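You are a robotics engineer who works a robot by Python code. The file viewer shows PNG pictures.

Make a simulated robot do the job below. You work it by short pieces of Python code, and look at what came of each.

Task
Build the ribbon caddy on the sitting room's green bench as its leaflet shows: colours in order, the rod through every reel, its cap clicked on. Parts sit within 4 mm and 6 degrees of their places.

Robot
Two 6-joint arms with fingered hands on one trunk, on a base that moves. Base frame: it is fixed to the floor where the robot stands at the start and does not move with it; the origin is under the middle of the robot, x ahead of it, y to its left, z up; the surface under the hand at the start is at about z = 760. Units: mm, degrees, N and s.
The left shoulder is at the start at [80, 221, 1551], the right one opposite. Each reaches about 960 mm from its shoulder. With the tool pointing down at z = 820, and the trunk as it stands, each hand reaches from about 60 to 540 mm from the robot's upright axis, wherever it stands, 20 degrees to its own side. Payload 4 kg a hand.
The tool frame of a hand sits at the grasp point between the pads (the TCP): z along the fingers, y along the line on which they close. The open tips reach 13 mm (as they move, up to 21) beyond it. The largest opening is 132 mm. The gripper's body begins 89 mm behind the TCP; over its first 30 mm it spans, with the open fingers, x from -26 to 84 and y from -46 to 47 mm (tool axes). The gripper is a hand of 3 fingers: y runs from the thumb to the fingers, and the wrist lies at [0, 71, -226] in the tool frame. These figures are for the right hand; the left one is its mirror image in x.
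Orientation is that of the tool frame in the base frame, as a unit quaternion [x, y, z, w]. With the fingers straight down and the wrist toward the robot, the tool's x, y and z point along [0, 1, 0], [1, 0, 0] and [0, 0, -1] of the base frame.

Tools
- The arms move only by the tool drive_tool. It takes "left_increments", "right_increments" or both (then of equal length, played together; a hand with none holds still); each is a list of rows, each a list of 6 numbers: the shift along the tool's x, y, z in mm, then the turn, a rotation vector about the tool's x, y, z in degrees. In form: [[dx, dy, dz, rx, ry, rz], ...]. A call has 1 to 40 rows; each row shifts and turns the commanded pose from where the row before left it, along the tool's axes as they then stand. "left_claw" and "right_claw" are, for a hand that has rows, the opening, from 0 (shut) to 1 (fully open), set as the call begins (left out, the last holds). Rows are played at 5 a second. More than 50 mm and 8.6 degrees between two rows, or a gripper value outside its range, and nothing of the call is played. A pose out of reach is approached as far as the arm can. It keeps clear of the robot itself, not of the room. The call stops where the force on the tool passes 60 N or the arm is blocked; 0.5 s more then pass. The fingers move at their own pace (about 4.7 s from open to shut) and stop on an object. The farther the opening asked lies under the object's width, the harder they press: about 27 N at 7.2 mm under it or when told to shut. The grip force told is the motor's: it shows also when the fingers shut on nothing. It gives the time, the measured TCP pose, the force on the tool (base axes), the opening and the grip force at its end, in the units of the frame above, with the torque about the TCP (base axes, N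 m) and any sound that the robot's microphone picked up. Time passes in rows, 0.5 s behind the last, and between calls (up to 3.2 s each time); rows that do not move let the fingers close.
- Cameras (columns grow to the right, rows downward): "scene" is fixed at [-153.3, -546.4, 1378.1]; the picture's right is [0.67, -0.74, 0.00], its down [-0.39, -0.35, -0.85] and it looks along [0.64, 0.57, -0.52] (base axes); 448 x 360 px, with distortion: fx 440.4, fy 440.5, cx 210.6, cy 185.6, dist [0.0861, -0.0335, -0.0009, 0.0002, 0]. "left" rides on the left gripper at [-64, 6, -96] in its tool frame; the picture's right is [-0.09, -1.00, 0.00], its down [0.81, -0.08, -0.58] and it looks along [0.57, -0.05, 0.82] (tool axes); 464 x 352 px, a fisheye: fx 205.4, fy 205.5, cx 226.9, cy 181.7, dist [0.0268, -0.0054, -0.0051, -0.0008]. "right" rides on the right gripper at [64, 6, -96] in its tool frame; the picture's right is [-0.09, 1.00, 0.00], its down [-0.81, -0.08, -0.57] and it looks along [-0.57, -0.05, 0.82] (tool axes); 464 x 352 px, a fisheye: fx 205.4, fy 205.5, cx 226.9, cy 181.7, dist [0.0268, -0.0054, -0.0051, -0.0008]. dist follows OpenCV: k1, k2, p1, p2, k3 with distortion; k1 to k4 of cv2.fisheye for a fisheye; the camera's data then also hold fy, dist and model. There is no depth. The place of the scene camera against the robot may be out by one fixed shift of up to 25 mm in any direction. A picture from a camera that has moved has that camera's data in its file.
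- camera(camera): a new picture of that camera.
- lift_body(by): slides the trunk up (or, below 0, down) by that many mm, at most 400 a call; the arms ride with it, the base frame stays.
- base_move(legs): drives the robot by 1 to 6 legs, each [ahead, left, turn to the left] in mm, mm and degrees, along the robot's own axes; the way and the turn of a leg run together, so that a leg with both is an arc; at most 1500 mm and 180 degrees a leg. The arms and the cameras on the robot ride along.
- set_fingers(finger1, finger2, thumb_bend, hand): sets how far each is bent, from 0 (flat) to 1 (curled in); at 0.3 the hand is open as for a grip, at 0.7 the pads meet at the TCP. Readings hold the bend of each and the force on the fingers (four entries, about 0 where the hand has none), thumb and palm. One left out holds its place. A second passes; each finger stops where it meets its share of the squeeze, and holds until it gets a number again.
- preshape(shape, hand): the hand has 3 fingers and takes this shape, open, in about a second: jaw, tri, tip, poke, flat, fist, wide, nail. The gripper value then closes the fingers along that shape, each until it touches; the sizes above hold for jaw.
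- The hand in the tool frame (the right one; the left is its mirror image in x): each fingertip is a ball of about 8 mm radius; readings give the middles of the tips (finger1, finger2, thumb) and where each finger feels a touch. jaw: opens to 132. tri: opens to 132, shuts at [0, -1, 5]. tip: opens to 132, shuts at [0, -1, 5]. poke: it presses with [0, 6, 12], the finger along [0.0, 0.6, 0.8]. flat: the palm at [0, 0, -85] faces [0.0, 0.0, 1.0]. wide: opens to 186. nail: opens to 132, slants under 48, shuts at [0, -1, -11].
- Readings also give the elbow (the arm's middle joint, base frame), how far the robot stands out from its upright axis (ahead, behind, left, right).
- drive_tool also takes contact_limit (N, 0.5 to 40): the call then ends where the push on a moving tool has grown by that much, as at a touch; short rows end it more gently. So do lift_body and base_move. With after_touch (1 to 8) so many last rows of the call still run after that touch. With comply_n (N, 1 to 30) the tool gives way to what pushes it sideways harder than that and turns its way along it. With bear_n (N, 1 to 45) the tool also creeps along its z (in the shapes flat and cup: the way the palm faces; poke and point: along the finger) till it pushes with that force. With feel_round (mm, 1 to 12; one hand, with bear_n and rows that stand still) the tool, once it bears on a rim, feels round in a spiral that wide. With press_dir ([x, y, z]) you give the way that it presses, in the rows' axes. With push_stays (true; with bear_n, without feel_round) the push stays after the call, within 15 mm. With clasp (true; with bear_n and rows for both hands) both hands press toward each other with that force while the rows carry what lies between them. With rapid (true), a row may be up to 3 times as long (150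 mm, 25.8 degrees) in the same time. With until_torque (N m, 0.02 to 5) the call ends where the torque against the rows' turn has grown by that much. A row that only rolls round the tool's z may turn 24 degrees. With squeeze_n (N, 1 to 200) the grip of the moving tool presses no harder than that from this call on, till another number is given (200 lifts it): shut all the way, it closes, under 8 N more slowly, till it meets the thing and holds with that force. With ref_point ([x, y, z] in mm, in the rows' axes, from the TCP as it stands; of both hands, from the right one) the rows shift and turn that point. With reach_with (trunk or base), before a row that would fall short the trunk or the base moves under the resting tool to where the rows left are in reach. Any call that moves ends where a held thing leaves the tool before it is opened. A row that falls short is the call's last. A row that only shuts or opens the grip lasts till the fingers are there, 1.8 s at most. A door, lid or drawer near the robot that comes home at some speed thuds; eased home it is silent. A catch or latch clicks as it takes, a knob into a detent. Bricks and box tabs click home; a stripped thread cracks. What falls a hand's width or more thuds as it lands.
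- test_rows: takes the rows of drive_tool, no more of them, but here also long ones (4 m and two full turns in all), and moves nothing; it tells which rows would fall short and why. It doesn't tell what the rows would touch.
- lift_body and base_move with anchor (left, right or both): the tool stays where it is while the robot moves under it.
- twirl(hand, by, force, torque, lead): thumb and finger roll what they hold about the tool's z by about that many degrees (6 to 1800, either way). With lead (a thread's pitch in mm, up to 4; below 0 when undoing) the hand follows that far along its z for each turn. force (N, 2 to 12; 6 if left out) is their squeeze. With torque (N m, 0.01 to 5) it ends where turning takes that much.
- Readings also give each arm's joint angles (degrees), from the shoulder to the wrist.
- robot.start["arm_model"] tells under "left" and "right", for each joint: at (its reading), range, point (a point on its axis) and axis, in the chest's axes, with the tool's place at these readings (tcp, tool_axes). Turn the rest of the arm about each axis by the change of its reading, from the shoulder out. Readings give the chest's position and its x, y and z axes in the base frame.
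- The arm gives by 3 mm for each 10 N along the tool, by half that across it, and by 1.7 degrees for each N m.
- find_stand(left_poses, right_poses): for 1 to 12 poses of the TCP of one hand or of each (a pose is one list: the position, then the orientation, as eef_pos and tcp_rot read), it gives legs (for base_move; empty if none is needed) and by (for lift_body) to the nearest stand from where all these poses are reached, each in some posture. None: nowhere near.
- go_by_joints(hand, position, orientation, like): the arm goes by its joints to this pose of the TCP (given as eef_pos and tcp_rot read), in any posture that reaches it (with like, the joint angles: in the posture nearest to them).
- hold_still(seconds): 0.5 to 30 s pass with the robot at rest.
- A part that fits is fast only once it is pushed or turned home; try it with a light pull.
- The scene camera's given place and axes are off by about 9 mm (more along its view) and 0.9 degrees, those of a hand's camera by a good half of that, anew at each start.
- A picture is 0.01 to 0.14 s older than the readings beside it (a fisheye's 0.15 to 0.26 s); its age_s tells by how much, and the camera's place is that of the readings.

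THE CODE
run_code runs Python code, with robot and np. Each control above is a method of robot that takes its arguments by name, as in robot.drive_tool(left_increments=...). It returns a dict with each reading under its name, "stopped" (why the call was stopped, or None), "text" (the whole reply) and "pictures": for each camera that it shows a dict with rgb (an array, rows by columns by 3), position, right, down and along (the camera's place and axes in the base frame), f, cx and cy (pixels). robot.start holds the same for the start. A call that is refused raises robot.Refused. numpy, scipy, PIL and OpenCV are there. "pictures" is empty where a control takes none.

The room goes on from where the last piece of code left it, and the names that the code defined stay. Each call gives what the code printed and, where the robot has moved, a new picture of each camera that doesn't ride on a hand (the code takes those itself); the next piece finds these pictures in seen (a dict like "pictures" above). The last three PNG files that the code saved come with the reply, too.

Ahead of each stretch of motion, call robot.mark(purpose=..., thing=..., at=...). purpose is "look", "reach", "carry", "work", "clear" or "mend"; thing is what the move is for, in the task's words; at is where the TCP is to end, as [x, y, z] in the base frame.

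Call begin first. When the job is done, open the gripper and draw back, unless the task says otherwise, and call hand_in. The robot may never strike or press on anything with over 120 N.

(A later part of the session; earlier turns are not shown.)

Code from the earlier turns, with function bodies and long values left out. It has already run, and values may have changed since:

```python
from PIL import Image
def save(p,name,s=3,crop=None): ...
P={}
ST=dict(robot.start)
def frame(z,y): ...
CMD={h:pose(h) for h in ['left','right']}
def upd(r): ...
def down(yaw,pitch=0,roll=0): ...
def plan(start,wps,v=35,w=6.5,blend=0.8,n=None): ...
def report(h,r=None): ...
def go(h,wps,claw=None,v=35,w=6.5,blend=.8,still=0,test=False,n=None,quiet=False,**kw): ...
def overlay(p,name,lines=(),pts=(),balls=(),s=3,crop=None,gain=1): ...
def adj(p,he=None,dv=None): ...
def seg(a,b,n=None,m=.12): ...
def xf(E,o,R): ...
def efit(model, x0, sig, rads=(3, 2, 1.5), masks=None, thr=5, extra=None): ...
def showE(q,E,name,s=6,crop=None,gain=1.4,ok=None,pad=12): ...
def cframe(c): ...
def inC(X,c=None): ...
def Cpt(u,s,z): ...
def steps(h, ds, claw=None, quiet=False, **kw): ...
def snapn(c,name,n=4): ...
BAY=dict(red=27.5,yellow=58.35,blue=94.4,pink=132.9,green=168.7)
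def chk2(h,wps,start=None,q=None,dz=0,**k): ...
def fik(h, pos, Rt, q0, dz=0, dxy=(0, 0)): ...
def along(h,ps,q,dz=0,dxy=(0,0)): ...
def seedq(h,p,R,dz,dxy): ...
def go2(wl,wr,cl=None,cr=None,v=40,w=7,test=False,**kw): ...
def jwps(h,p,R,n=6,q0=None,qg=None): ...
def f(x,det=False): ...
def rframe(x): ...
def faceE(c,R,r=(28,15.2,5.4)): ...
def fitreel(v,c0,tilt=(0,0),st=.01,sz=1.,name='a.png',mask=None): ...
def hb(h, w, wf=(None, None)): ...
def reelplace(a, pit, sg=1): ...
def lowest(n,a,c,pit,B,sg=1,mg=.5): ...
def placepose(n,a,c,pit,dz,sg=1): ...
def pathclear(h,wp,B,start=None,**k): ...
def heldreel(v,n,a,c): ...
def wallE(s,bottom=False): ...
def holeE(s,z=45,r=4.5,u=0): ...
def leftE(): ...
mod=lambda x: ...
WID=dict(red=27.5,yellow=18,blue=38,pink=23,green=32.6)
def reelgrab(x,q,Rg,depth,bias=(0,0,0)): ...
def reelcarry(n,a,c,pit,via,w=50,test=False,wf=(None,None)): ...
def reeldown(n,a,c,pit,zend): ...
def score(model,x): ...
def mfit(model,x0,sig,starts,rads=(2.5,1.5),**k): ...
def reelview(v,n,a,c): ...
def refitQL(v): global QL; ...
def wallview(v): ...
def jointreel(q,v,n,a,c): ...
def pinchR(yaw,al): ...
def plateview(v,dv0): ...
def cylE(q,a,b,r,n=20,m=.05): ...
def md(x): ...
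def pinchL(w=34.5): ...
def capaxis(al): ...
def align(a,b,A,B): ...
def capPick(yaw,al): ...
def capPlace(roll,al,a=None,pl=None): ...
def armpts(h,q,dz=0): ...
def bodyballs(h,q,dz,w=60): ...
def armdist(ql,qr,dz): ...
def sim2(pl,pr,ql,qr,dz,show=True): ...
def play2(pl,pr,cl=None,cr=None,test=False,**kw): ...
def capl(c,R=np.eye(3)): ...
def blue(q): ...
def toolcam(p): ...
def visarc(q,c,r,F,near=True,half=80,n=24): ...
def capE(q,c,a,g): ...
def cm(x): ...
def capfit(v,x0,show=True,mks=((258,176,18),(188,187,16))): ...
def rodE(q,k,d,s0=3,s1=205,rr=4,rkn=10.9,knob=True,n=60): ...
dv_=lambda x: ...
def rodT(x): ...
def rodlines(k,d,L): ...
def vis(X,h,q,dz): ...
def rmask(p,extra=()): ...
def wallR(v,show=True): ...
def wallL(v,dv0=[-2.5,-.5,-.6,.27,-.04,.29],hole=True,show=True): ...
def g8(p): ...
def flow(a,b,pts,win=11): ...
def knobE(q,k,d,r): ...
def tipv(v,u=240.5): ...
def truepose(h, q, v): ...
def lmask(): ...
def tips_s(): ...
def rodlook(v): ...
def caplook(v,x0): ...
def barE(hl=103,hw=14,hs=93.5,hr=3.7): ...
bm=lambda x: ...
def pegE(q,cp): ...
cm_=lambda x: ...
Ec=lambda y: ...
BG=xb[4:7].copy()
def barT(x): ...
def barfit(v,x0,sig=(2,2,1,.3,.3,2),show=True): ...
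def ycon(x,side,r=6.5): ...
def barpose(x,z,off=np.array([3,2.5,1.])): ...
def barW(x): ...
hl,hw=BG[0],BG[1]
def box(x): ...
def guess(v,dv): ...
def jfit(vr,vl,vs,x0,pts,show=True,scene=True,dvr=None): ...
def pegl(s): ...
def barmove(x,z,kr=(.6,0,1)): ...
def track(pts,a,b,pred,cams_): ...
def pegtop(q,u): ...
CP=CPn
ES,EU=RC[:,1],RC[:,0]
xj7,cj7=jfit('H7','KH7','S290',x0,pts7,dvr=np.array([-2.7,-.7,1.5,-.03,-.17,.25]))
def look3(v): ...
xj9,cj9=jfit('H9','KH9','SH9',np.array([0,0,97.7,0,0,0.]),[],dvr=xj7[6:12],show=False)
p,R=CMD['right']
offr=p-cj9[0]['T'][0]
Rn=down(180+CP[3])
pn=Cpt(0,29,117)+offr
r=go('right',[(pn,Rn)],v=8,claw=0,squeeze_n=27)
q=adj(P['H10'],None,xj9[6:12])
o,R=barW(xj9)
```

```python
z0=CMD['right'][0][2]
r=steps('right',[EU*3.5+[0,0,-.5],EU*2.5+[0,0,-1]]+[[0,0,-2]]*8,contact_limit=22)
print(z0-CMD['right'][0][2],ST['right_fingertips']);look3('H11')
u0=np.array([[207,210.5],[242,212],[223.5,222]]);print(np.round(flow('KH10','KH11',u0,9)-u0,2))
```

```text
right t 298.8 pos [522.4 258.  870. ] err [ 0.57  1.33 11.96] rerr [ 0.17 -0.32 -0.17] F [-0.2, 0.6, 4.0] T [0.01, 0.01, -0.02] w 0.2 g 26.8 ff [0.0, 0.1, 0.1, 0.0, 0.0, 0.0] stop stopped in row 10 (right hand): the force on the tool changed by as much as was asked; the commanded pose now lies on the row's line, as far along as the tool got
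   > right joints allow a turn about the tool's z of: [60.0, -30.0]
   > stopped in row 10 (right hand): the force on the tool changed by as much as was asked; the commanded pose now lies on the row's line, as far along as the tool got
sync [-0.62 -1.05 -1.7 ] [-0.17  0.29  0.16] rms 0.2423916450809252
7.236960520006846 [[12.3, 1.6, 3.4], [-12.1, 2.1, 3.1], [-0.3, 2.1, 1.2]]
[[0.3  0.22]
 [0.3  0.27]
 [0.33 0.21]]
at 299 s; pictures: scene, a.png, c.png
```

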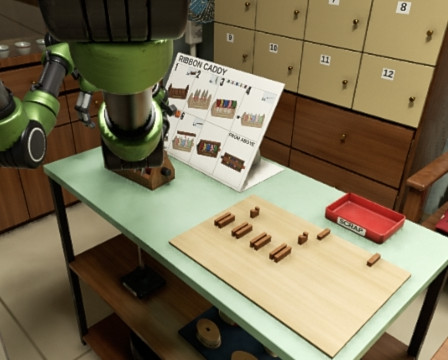

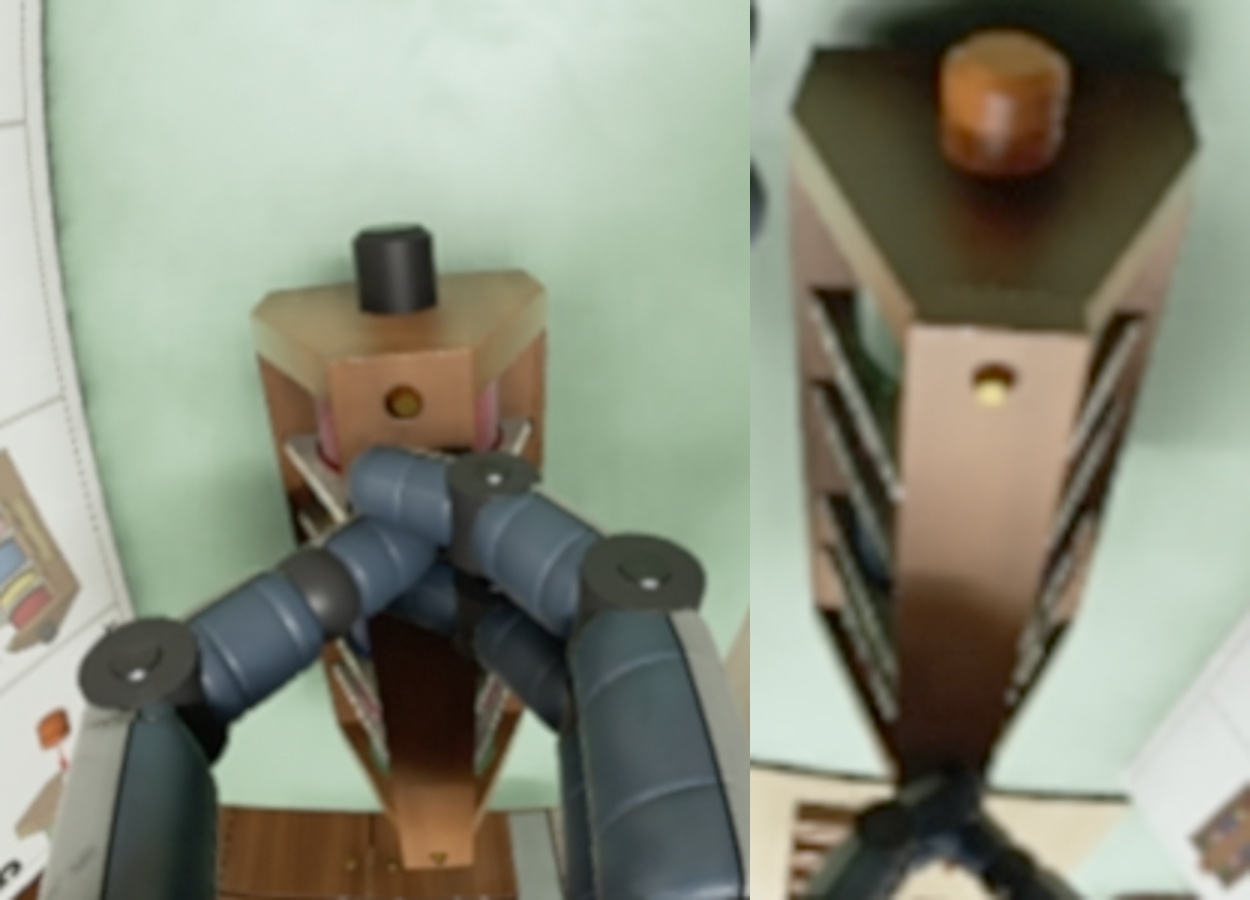

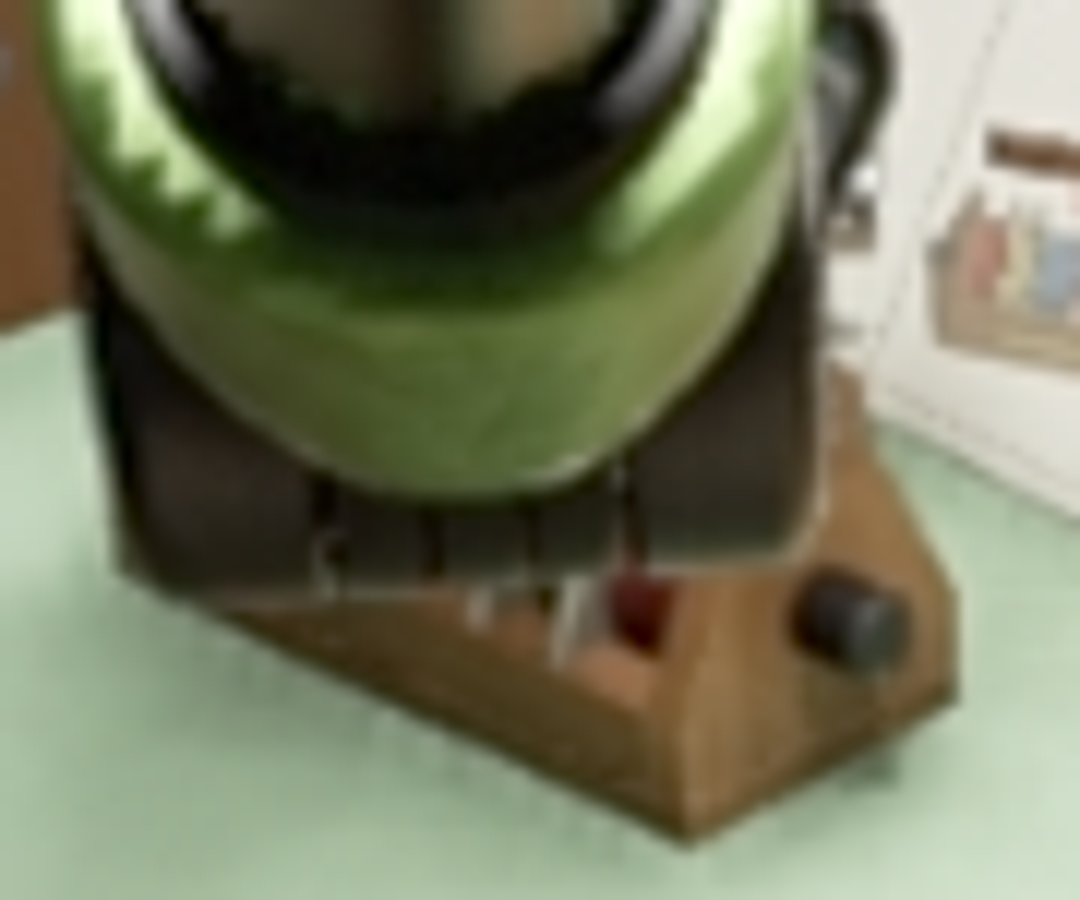

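```python
WE=np.concatenate([seg([43.8,0,29.8],[18,0,79],20,.03),seg([-43.8,0,29.8],[-18,0,79],20,.03),seg([43.8,11.8,29.8],[18,11.8,79],20,.03),seg([-43.8,11.8,29.8],[-18,11.8,79],20,.03),seg([-43.8,0,0],[-16,0,0],8),seg([16,0,0],[43.8,0,0],8),seg([43.8,0,0],[43.8,0,29.8],6),seg([-43.8,0,0],[-43.8,0,29.8],6),seg([43.8,0,30],[43.8,50,30],14),seg([-43.8,0,30],[-43.8,50,30],14)])
BE=barE(hl,hw,93.5,BG[2]+.15);BE=BE[BE[:,1]<-84];ims=[]
for v in('H10','H11'):
    def m(x):
        q=adj(P[v],None,x[:6]);return [(q,np.r_[xf(WE,*cframe(CP)),xf(BE,*barW(np.r_[x[6:9],0,0,0])),knobE(q,Cpt(x[10],x[9],43.5),ES,10.6)])]
    x=efit(m,np.r_[-2.5,-1,1,-.1,-.2,.1,0,.7,97.5,0,0],[2,2,2,.2,.2,.2,1,1,3,3,1],rads=(3,2,1.5),thr=3);print(v,x,efit.sd[6:],efit.res);ims.append(showE(*m(x)[0],None,s=5,crop=(170,65,290,175),gain=1.2))
Image.fromarray(np.hstack(ims)).save('a.png')
Image.fromarray(np.hstack([overlay(adj(P['H10']),None,s=24,crop=(210,121,236,147),gain=1.7),overlay(adj(P['H11']),None,s=24,crop=(222,121,248,147),gain=1.7)])).save('b.png')
```

```text
H10 [-2.87 -1.74  0.02  0.26 -0.2   0.09  0.38  1.1  94.75 -0.74 -0.33] [0.21 0.35 0.88 0.16 0.12] 0.18902054697746837
H11 [-2.53 -0.63  0.21  0.18 -0.19  0.12  0.35  1.62 93.73 -0.72 -0.27] [0.2  0.33 0.77 0.16 0.12] 0.24203806501852934
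at 299 s; pictures: a.png, b.png
```

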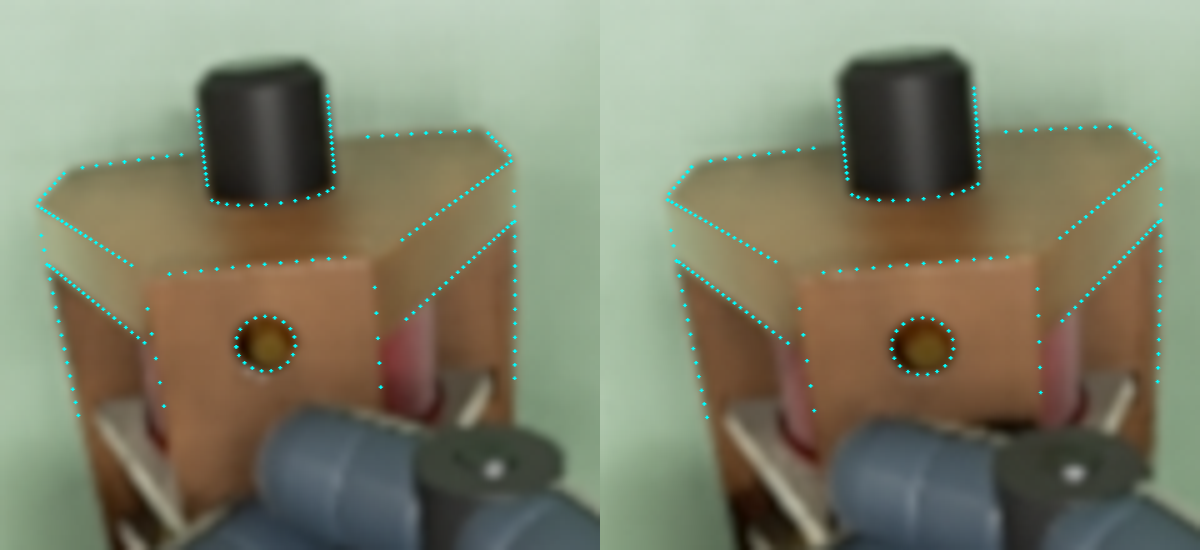

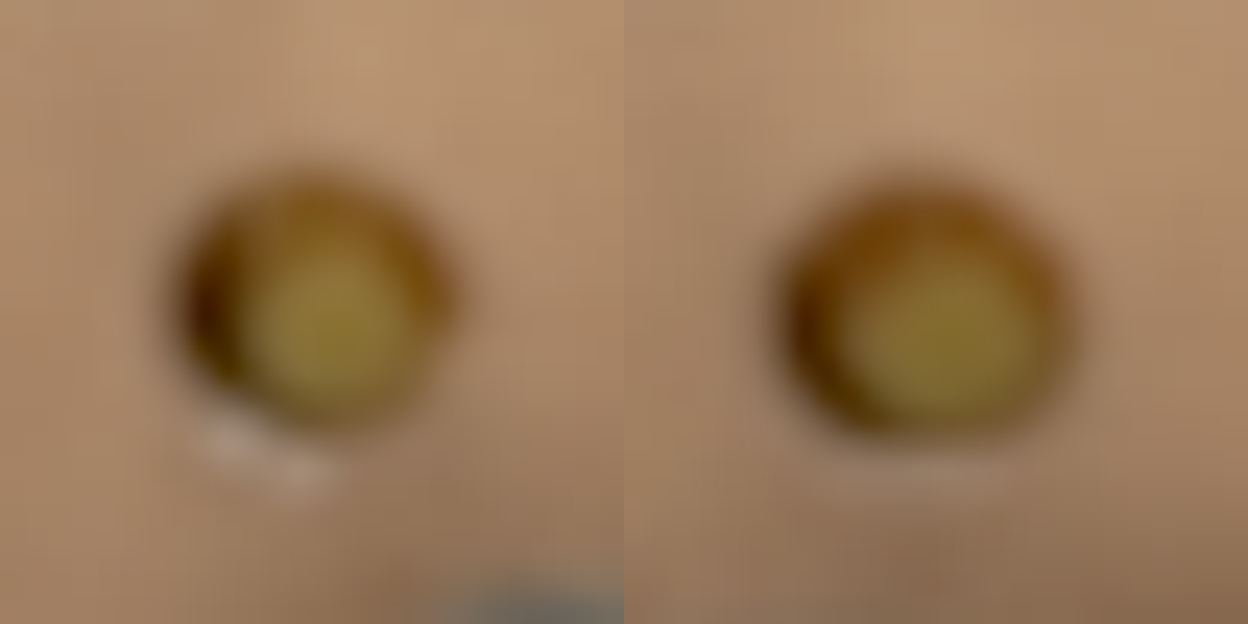

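```python
p,R=CMD['right'];wr=[(p+[0,0,30],None,14),([480,90,930],down(178,-8))]
pr=plan(CMD['right'],wr,30,6)
Rl=down(180+CP[3]);pn=Cpt(5,170,116)+[2.6,-.9,-.6]
pl=[CMD['left']]*2+plan(CMD['left'],[(pn+[0,0,4],Rl),(pn,Rl)],10,6)
sim2(pl,pr,ST['left_joint angles'],ST['right_joint angles'],0)
robot.mark(purpose='work',thing='handle',at=[float(x) for x in pn-[0,0,6]])
r=play2(pl,pr,0,.6)
snapn('left','KH12')
r=steps('left',[[0,0,-2]]*9,contact_limit=22)
for c_,k in(('right',''),('left','K'),('scene','S')):snapn(c_,k+'H13')
Image.fromarray(np.hstack([overlay(adj(P[v]),None,s=5,crop=(160,55,295,190),gain=1.4) for v in('KH12','KH13')])).save('a.png');save(P['H13'],'b.png',2.5);print(BAY,WID)
```

```text
13 err [0.11 0.15] margin [12.33 27.84] dist [ 90  92  97 107 120 135 150 166 172 174 172 169 168] j6 [-80.31 -74.62]
   [ 24.96   7.43   0.   110.26  14.45 -80.31 159.67] [ -46.04   14.02    0.    109.13  -33.47  -87.16 -141.37]
left t 301.9 pos [515.4 397.4 874.3] err [-0.69  0.8  -1.1 ] rerr [ 0.08  0.24 -0.01] F [-0.1, 0.5, 0.3] T [0.0, 0.01, -0.04] w 0.1 g 3.4 ff [0.0, 0.0, 0.0, 0.0, 0.0, 0.0] stop None
right t 301.9 pos [479.5  89.5 931.2] err [-0.5 -0.5  1.2] rerr [-0.19  0.05  0.04] F [0.2, -0.7, 0.3] T [-0.01, -0.01, 0.0] w 78.7 g 0.0 ff [0.0, 0.1, 0.0, 0.0, 0.0, 0.1] stop None
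   > left joints allow a turn about the tool's z of: [70.0, -10.0]
   > right joints allow a turn about the tool's z of: [50.0, -30.0]
left t 304.3 pos [517.8 396.7 870.1] err [ 1.71  0.1  12.7 ] rerr [ 0.24  0.09 -0.17] F [-0.8, -0.5, 4.8] T [0.02, 0.0, 0.01] w 0.1 g 26.5 ff [0.1, 0.0, 0.0, 0.0, 0.1, 0.1] stop stopped in row 9 (left hand): the force on the tool changed by as much as was asked; the commanded pose now lies on the row's line, as far along as the tool got
   > left joints allow a turn about the tool's z of: [70.0, -10.0]
   > stopped in row 9 (left hand): the force on the tool changed by as much as was asked; the commanded pose now lies on the row's line, as far along as the tool got
sync [-1.91 -0.16 -1.33] [-0.09 -0.1  -0.04] rms 0.23692936454973085
{'red': 27.5, 'yellow': 58.35, 'blue': 94.4, 'pink': 132.9, 'green': 168.7} {'red': 26.5, 'yellow': 18, 'blue': 38, 'pink': 21, 'green': 32.6}
at 304 s; pictures: scene, a.png, b.png
```

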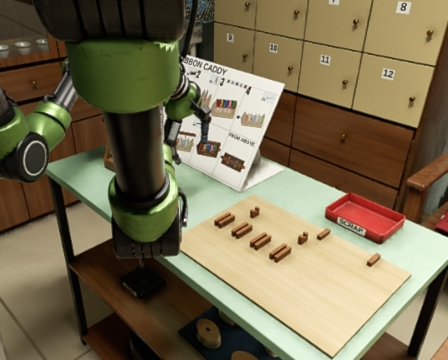

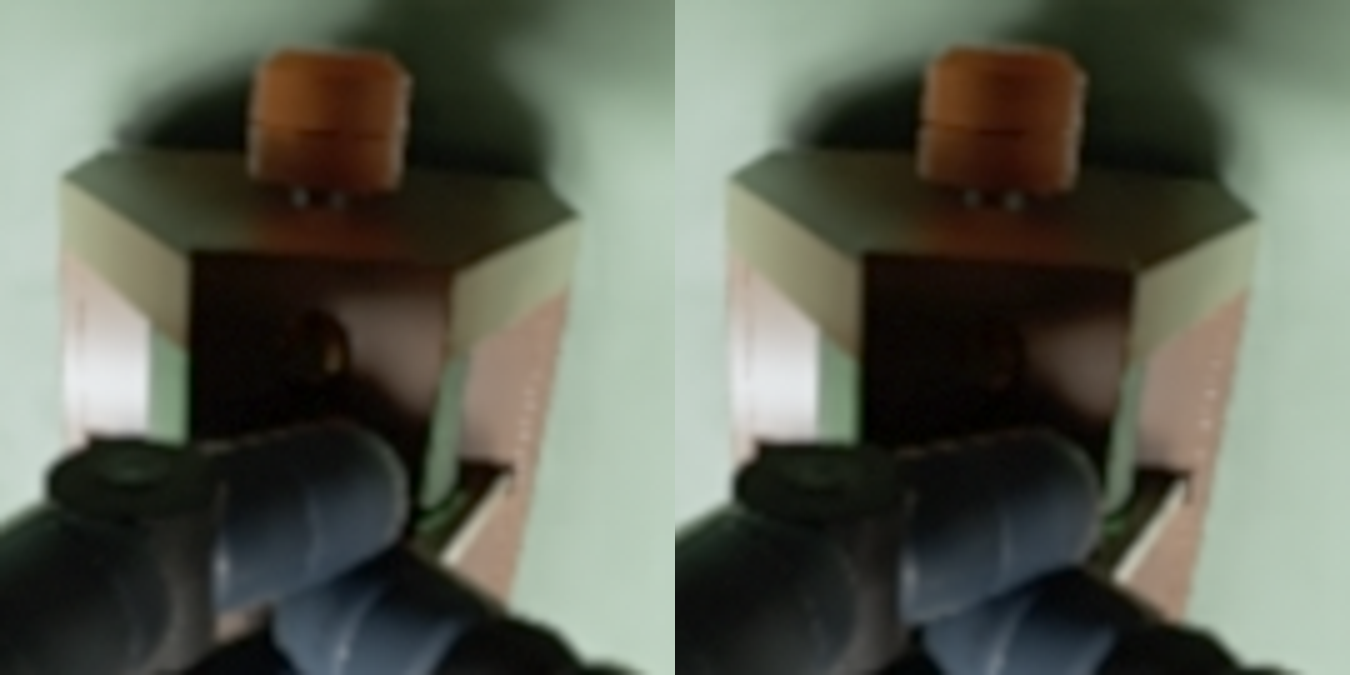

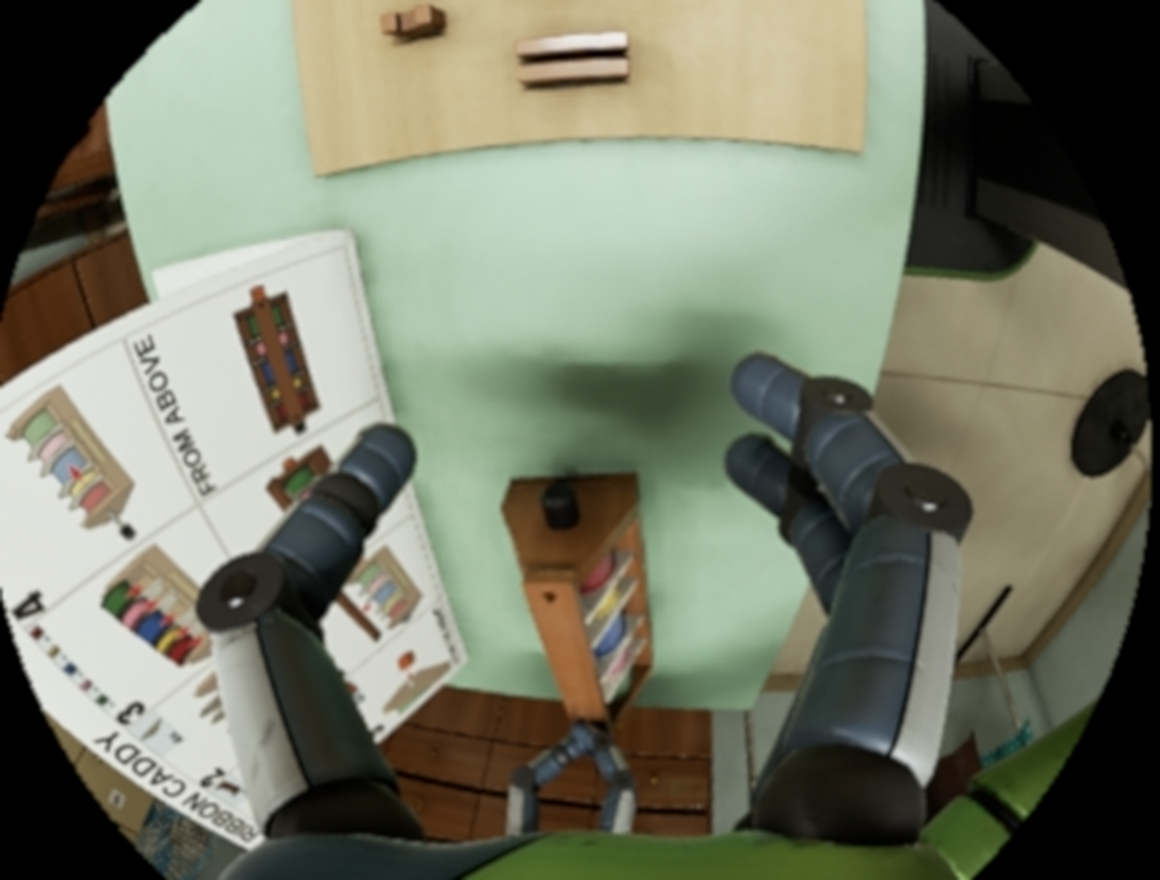

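```python
p,R=CMD['left'];wl=[(p+[0,0,30],None,14),([425,430,935],down(180,-12))]
print(along('left',plan(CMD['left'],wl),ST['left_joint angles']))
robot.mark(purpose='clear',thing='ribbon caddy',at=[425.,430.,935.])
r=go('left',wl,claw=.6,v=14,still=1)
for c_,k in(('right',''),('left','K'),('scene','S')):snapn(c_,k+'F',6)
save(P['KF'],'a.png',3)
WL=WE.copy();WL[:,1]=198.8-WL[:,1];WL[:,4]*=-1;WL=WL[WL[:,2]>.1]
def m(x):
    q=adj(P['KH12'],None,x[:6]);F=frame(ES,[0,0,1]);c=Cpt(x[7],x[6],43.2);return [(q,np.r_[xf(WL,*cframe(CP)),visarc(q,c,8.13,F,near=False,half=60),visarc(q,c-ES*18,11.1,F,half=70),cylE(q,c-ES*4,c-ES*16,11.1,8)])]
x=efit(m,[-2.6,.9,.6,.2,-.1,.2,222,0],[2,2,2,.2,.2,.2,3,1],rads=(3,2,1.5),thr=3);print('cap top s',x[6]-198.8,x[7],efit.sd[6]);showE(*m(x)[0],'b.png',s=7)
```

```text
(array([ 42.01,  -3.49,   0.  , 130.39,  31.89, -84.37, 147.41]), np.float64(12.496746956448902))
left t 307.2 pos [424.8 430.4 935.7] err [-0.2  0.4  0.7] rerr [ 0.09  0.07 -0.07] F [0.0, -0.7, -0.2] T [-0.03, -0.02, 0.02] w 80.4 g 0.0 ff [0.0, 0.0, 0.1, 0.1, 0.0, 0.0] stop None
   > left joints allow a turn about the tool's z of: [50.0, -20.0]
cap top s 22.11539875334853 0.07216497172676603 0.11573154913741114
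at 307 s; pictures: scene, a.png, b.png
```

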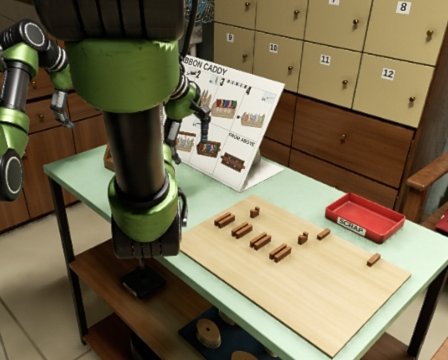

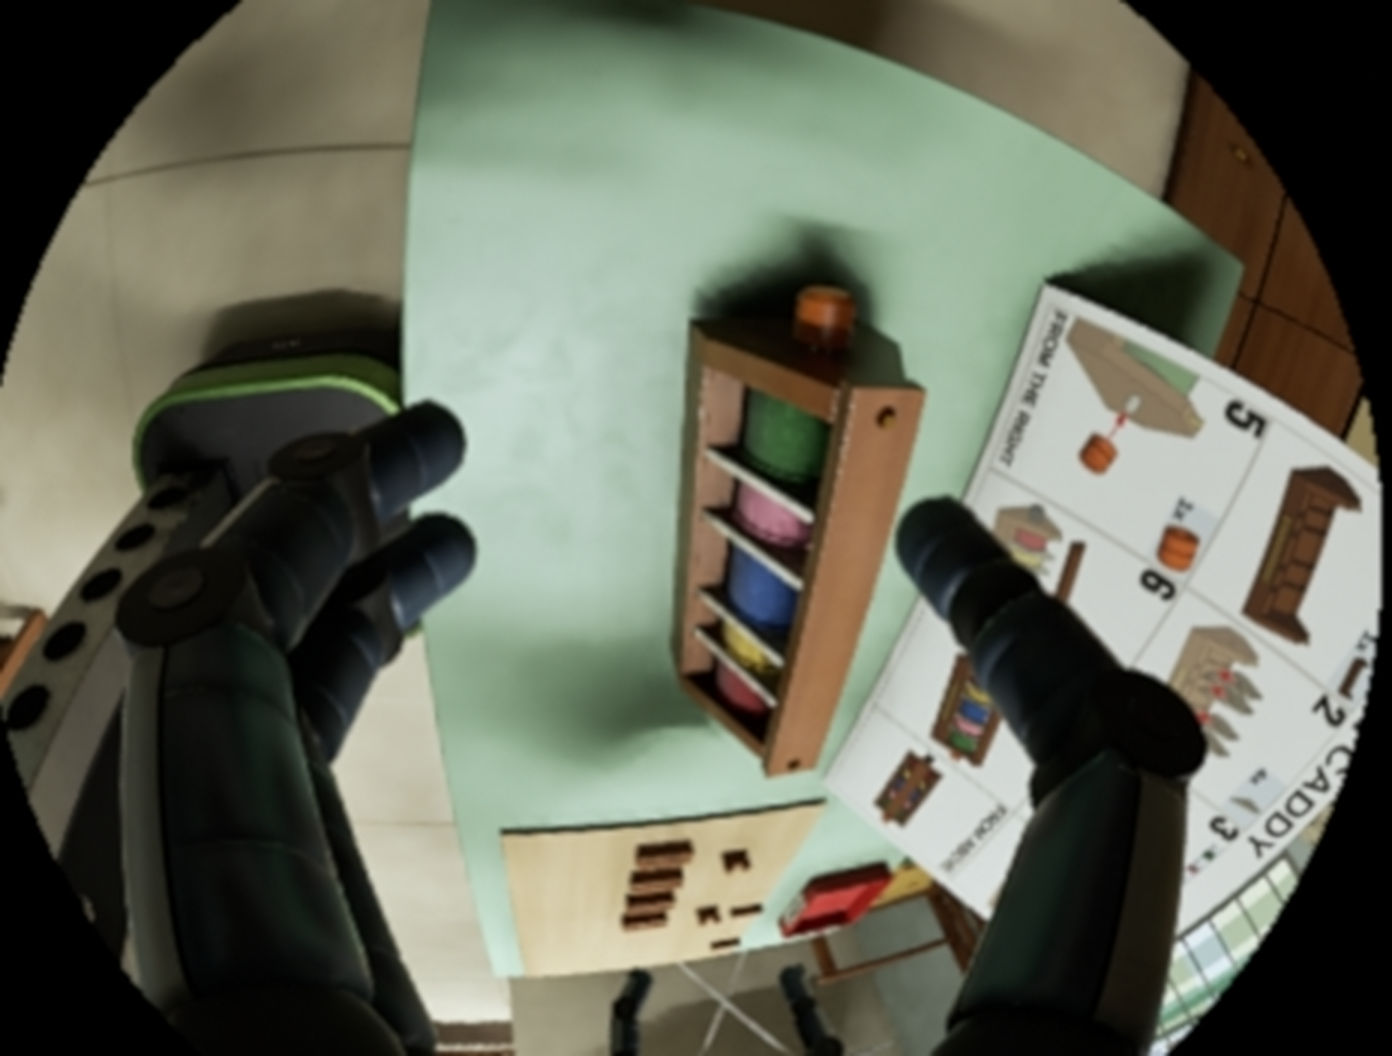

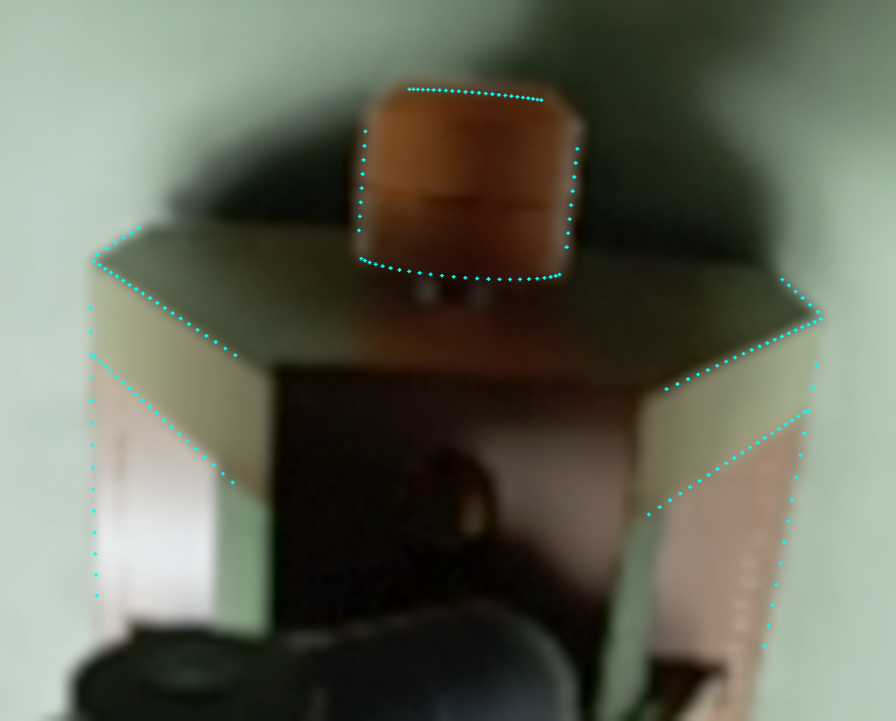

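```python
E0=np.concatenate([seg([-43.8,0,30],[-43.8,198.8,30],40),seg([-43.8,0,0],[-43.8,198.8,0],40),seg([-43.8,198.8,29.8],[-16,198.8,83],14),seg([-43.8,187,29.8],[-16,187,83],14),seg([-43.8,0,29.8],[-16,0,83],14),seg([43.8,198.8,29.8],[20,198.8,75],8)])
BF=np.r_[barE(hl,hw,93.5,BG[2]),seg([-hw,-hl,-10],[-hw,hl,-10],40)]
def m(x):
    q=adj(P['KF'],None,x[:6]);return [(q,np.r_[xf(E0,*cframe(CP)),xf(BF,*barW(np.r_[x[6:10],0,0]))])]
x=efit(m,[-2.6,.9,.6,.2,-.1,.2,0,.7,97.3,0],[2,2,2,.25,.25,.25,.7,1,3,2],rads=(3,2,1.5),thr=3);print(x,efit.res);q=m(x)[0][0]
ln=[]
for s in(45.3,71.4,117.4,148.4):
    dm=lambda y:[(q,xf(np.concatenate([seg([-40,s+e+y[0],33],[-22,s+e+y[0]+y[1]*37/57.3,70],14,0) for e in(-2,2)]),*cframe(CP)))]
    y=efit(dm,[0,0],[2,5],rads=(2.5,1.5));print('divider',s,'shift, lean deg',y);ln+=[[Cpt(-40,s+e,33),Cpt(-20,s+e,74)] for e in(-2,2)]
tt=np.radians(np.linspace(75,200,14))
for k in BAY: ln+=[np.array([Cpt(25*np.cos(a),BAY[k]+e*WID[k]/2,42+25*np.sin(a)) for a in tt]) for e in(-1,1)]
b=[11.8,43.3,47.3,69.4,73.4,115.4,119.4,146.4,150.4,187];print('reel play +-',[round((b[2*i+1]-b[2*i]-WID[k])/2,1) for i,k in enumerate(BAY)])
Image.fromarray(np.hstack([overlay(q,None,lines=l,s=7,crop=(215,85,315,265),gain=1.6) for l in((),ln)])).save('a.png')
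overlay(adj(P['F']),'b.png',s=8,crop=(185,180,280,310),gain=1.3)
```

```text
[-1.59 -0.03 -1.4  -0.02 -0.11  0.03  0.82 -0.09 97.07 -0.22] 0.12672203665232093
divider 45.3 shift, lean deg [ 1.7  -0.01]
divider 71.4 shift, lean deg [1.77 0.02]
divider 117.4 shift, lean deg [ 0.9  -1.18]
divider 148.4 shift, lean deg [ 0.47 -0.98]
reel play +- [2.5, 2.1, 2.0, 3.0, 2.0]
at 307 s; pictures: a.png, b.png
```

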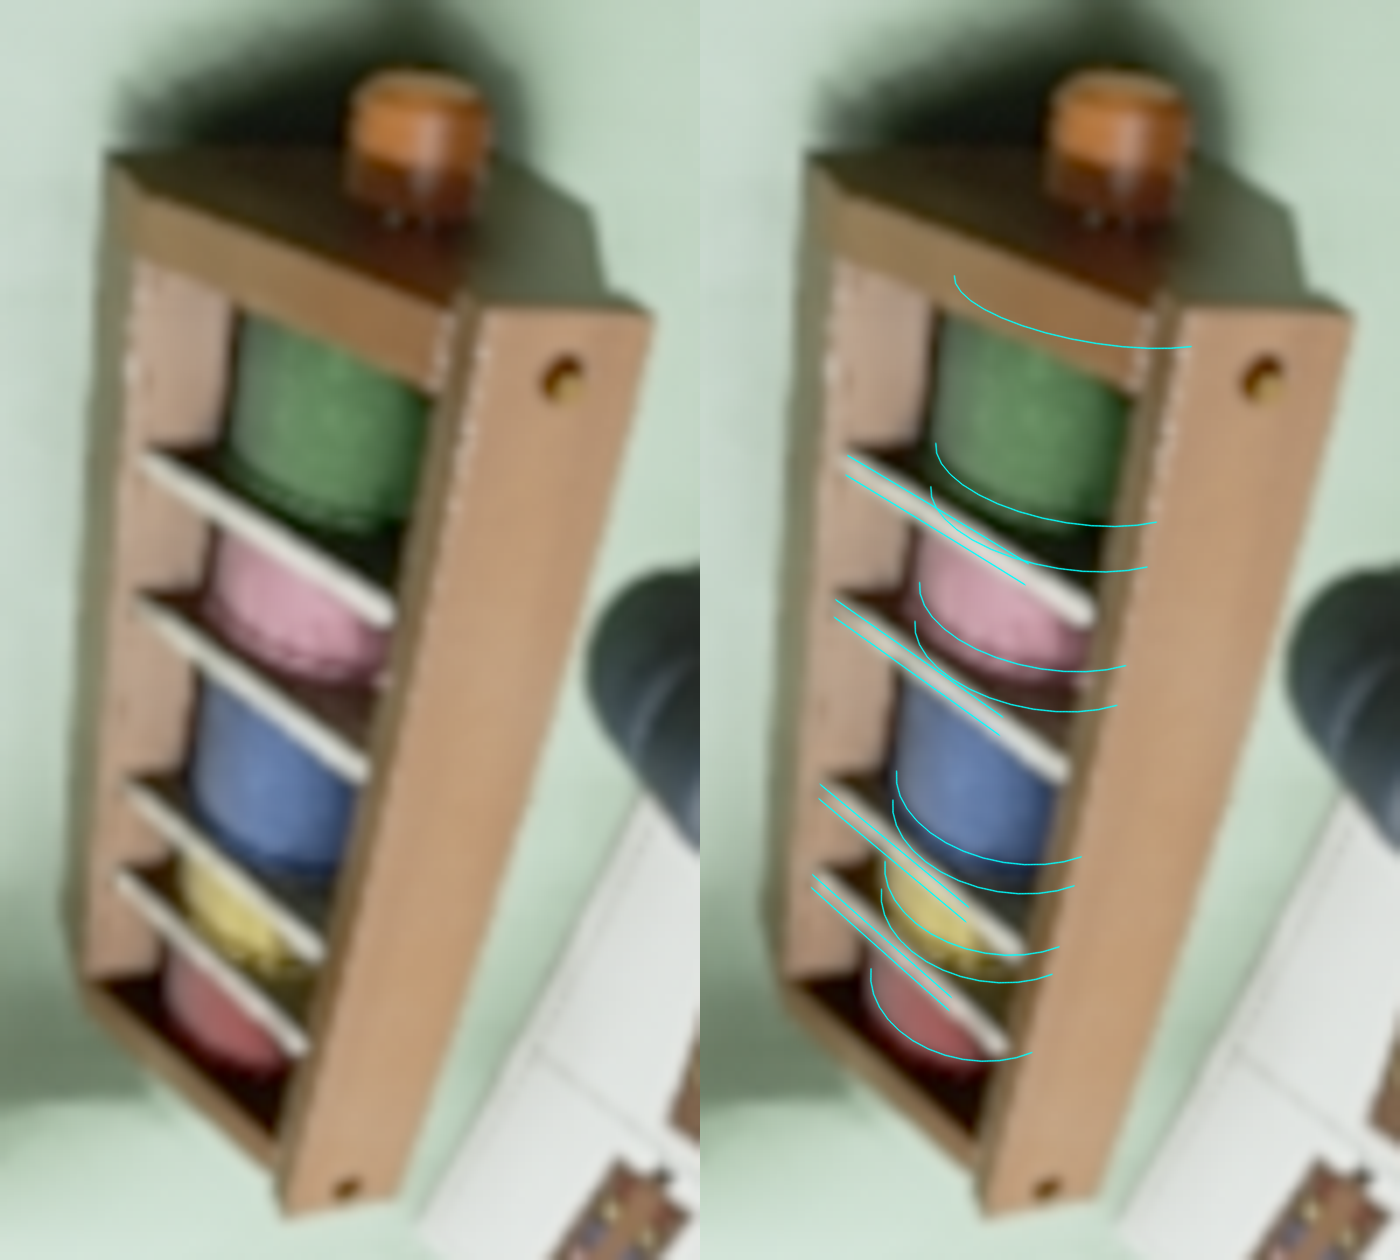

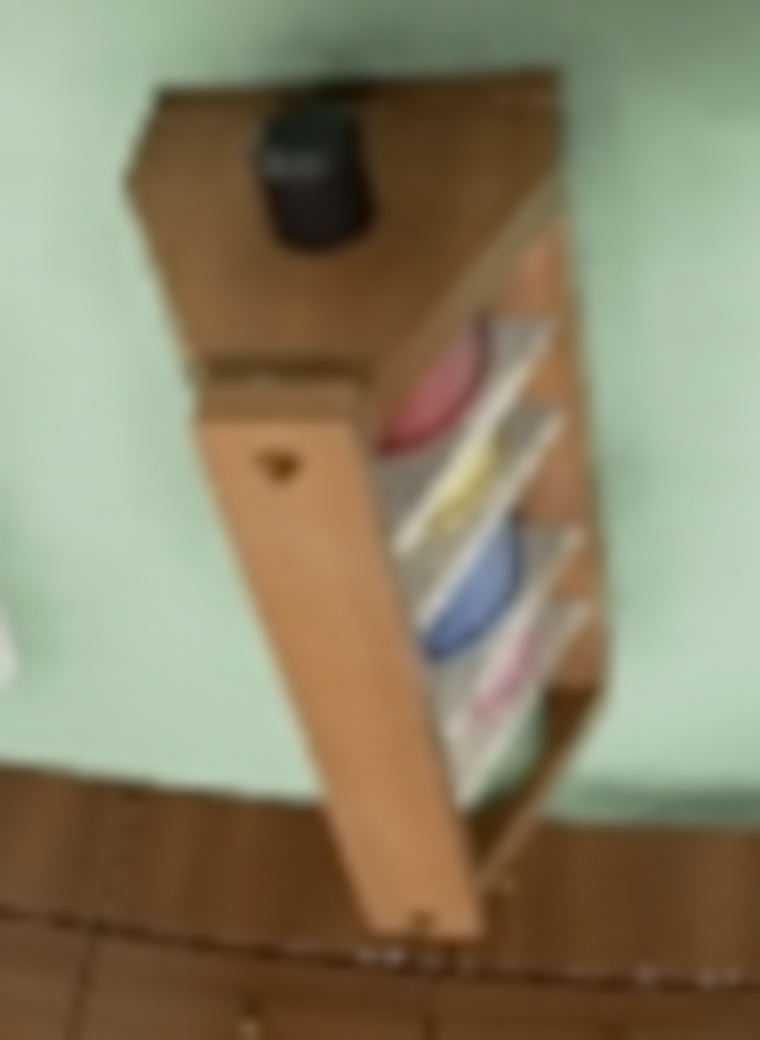

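Request:
hand_in()

```text
Handed in.
```

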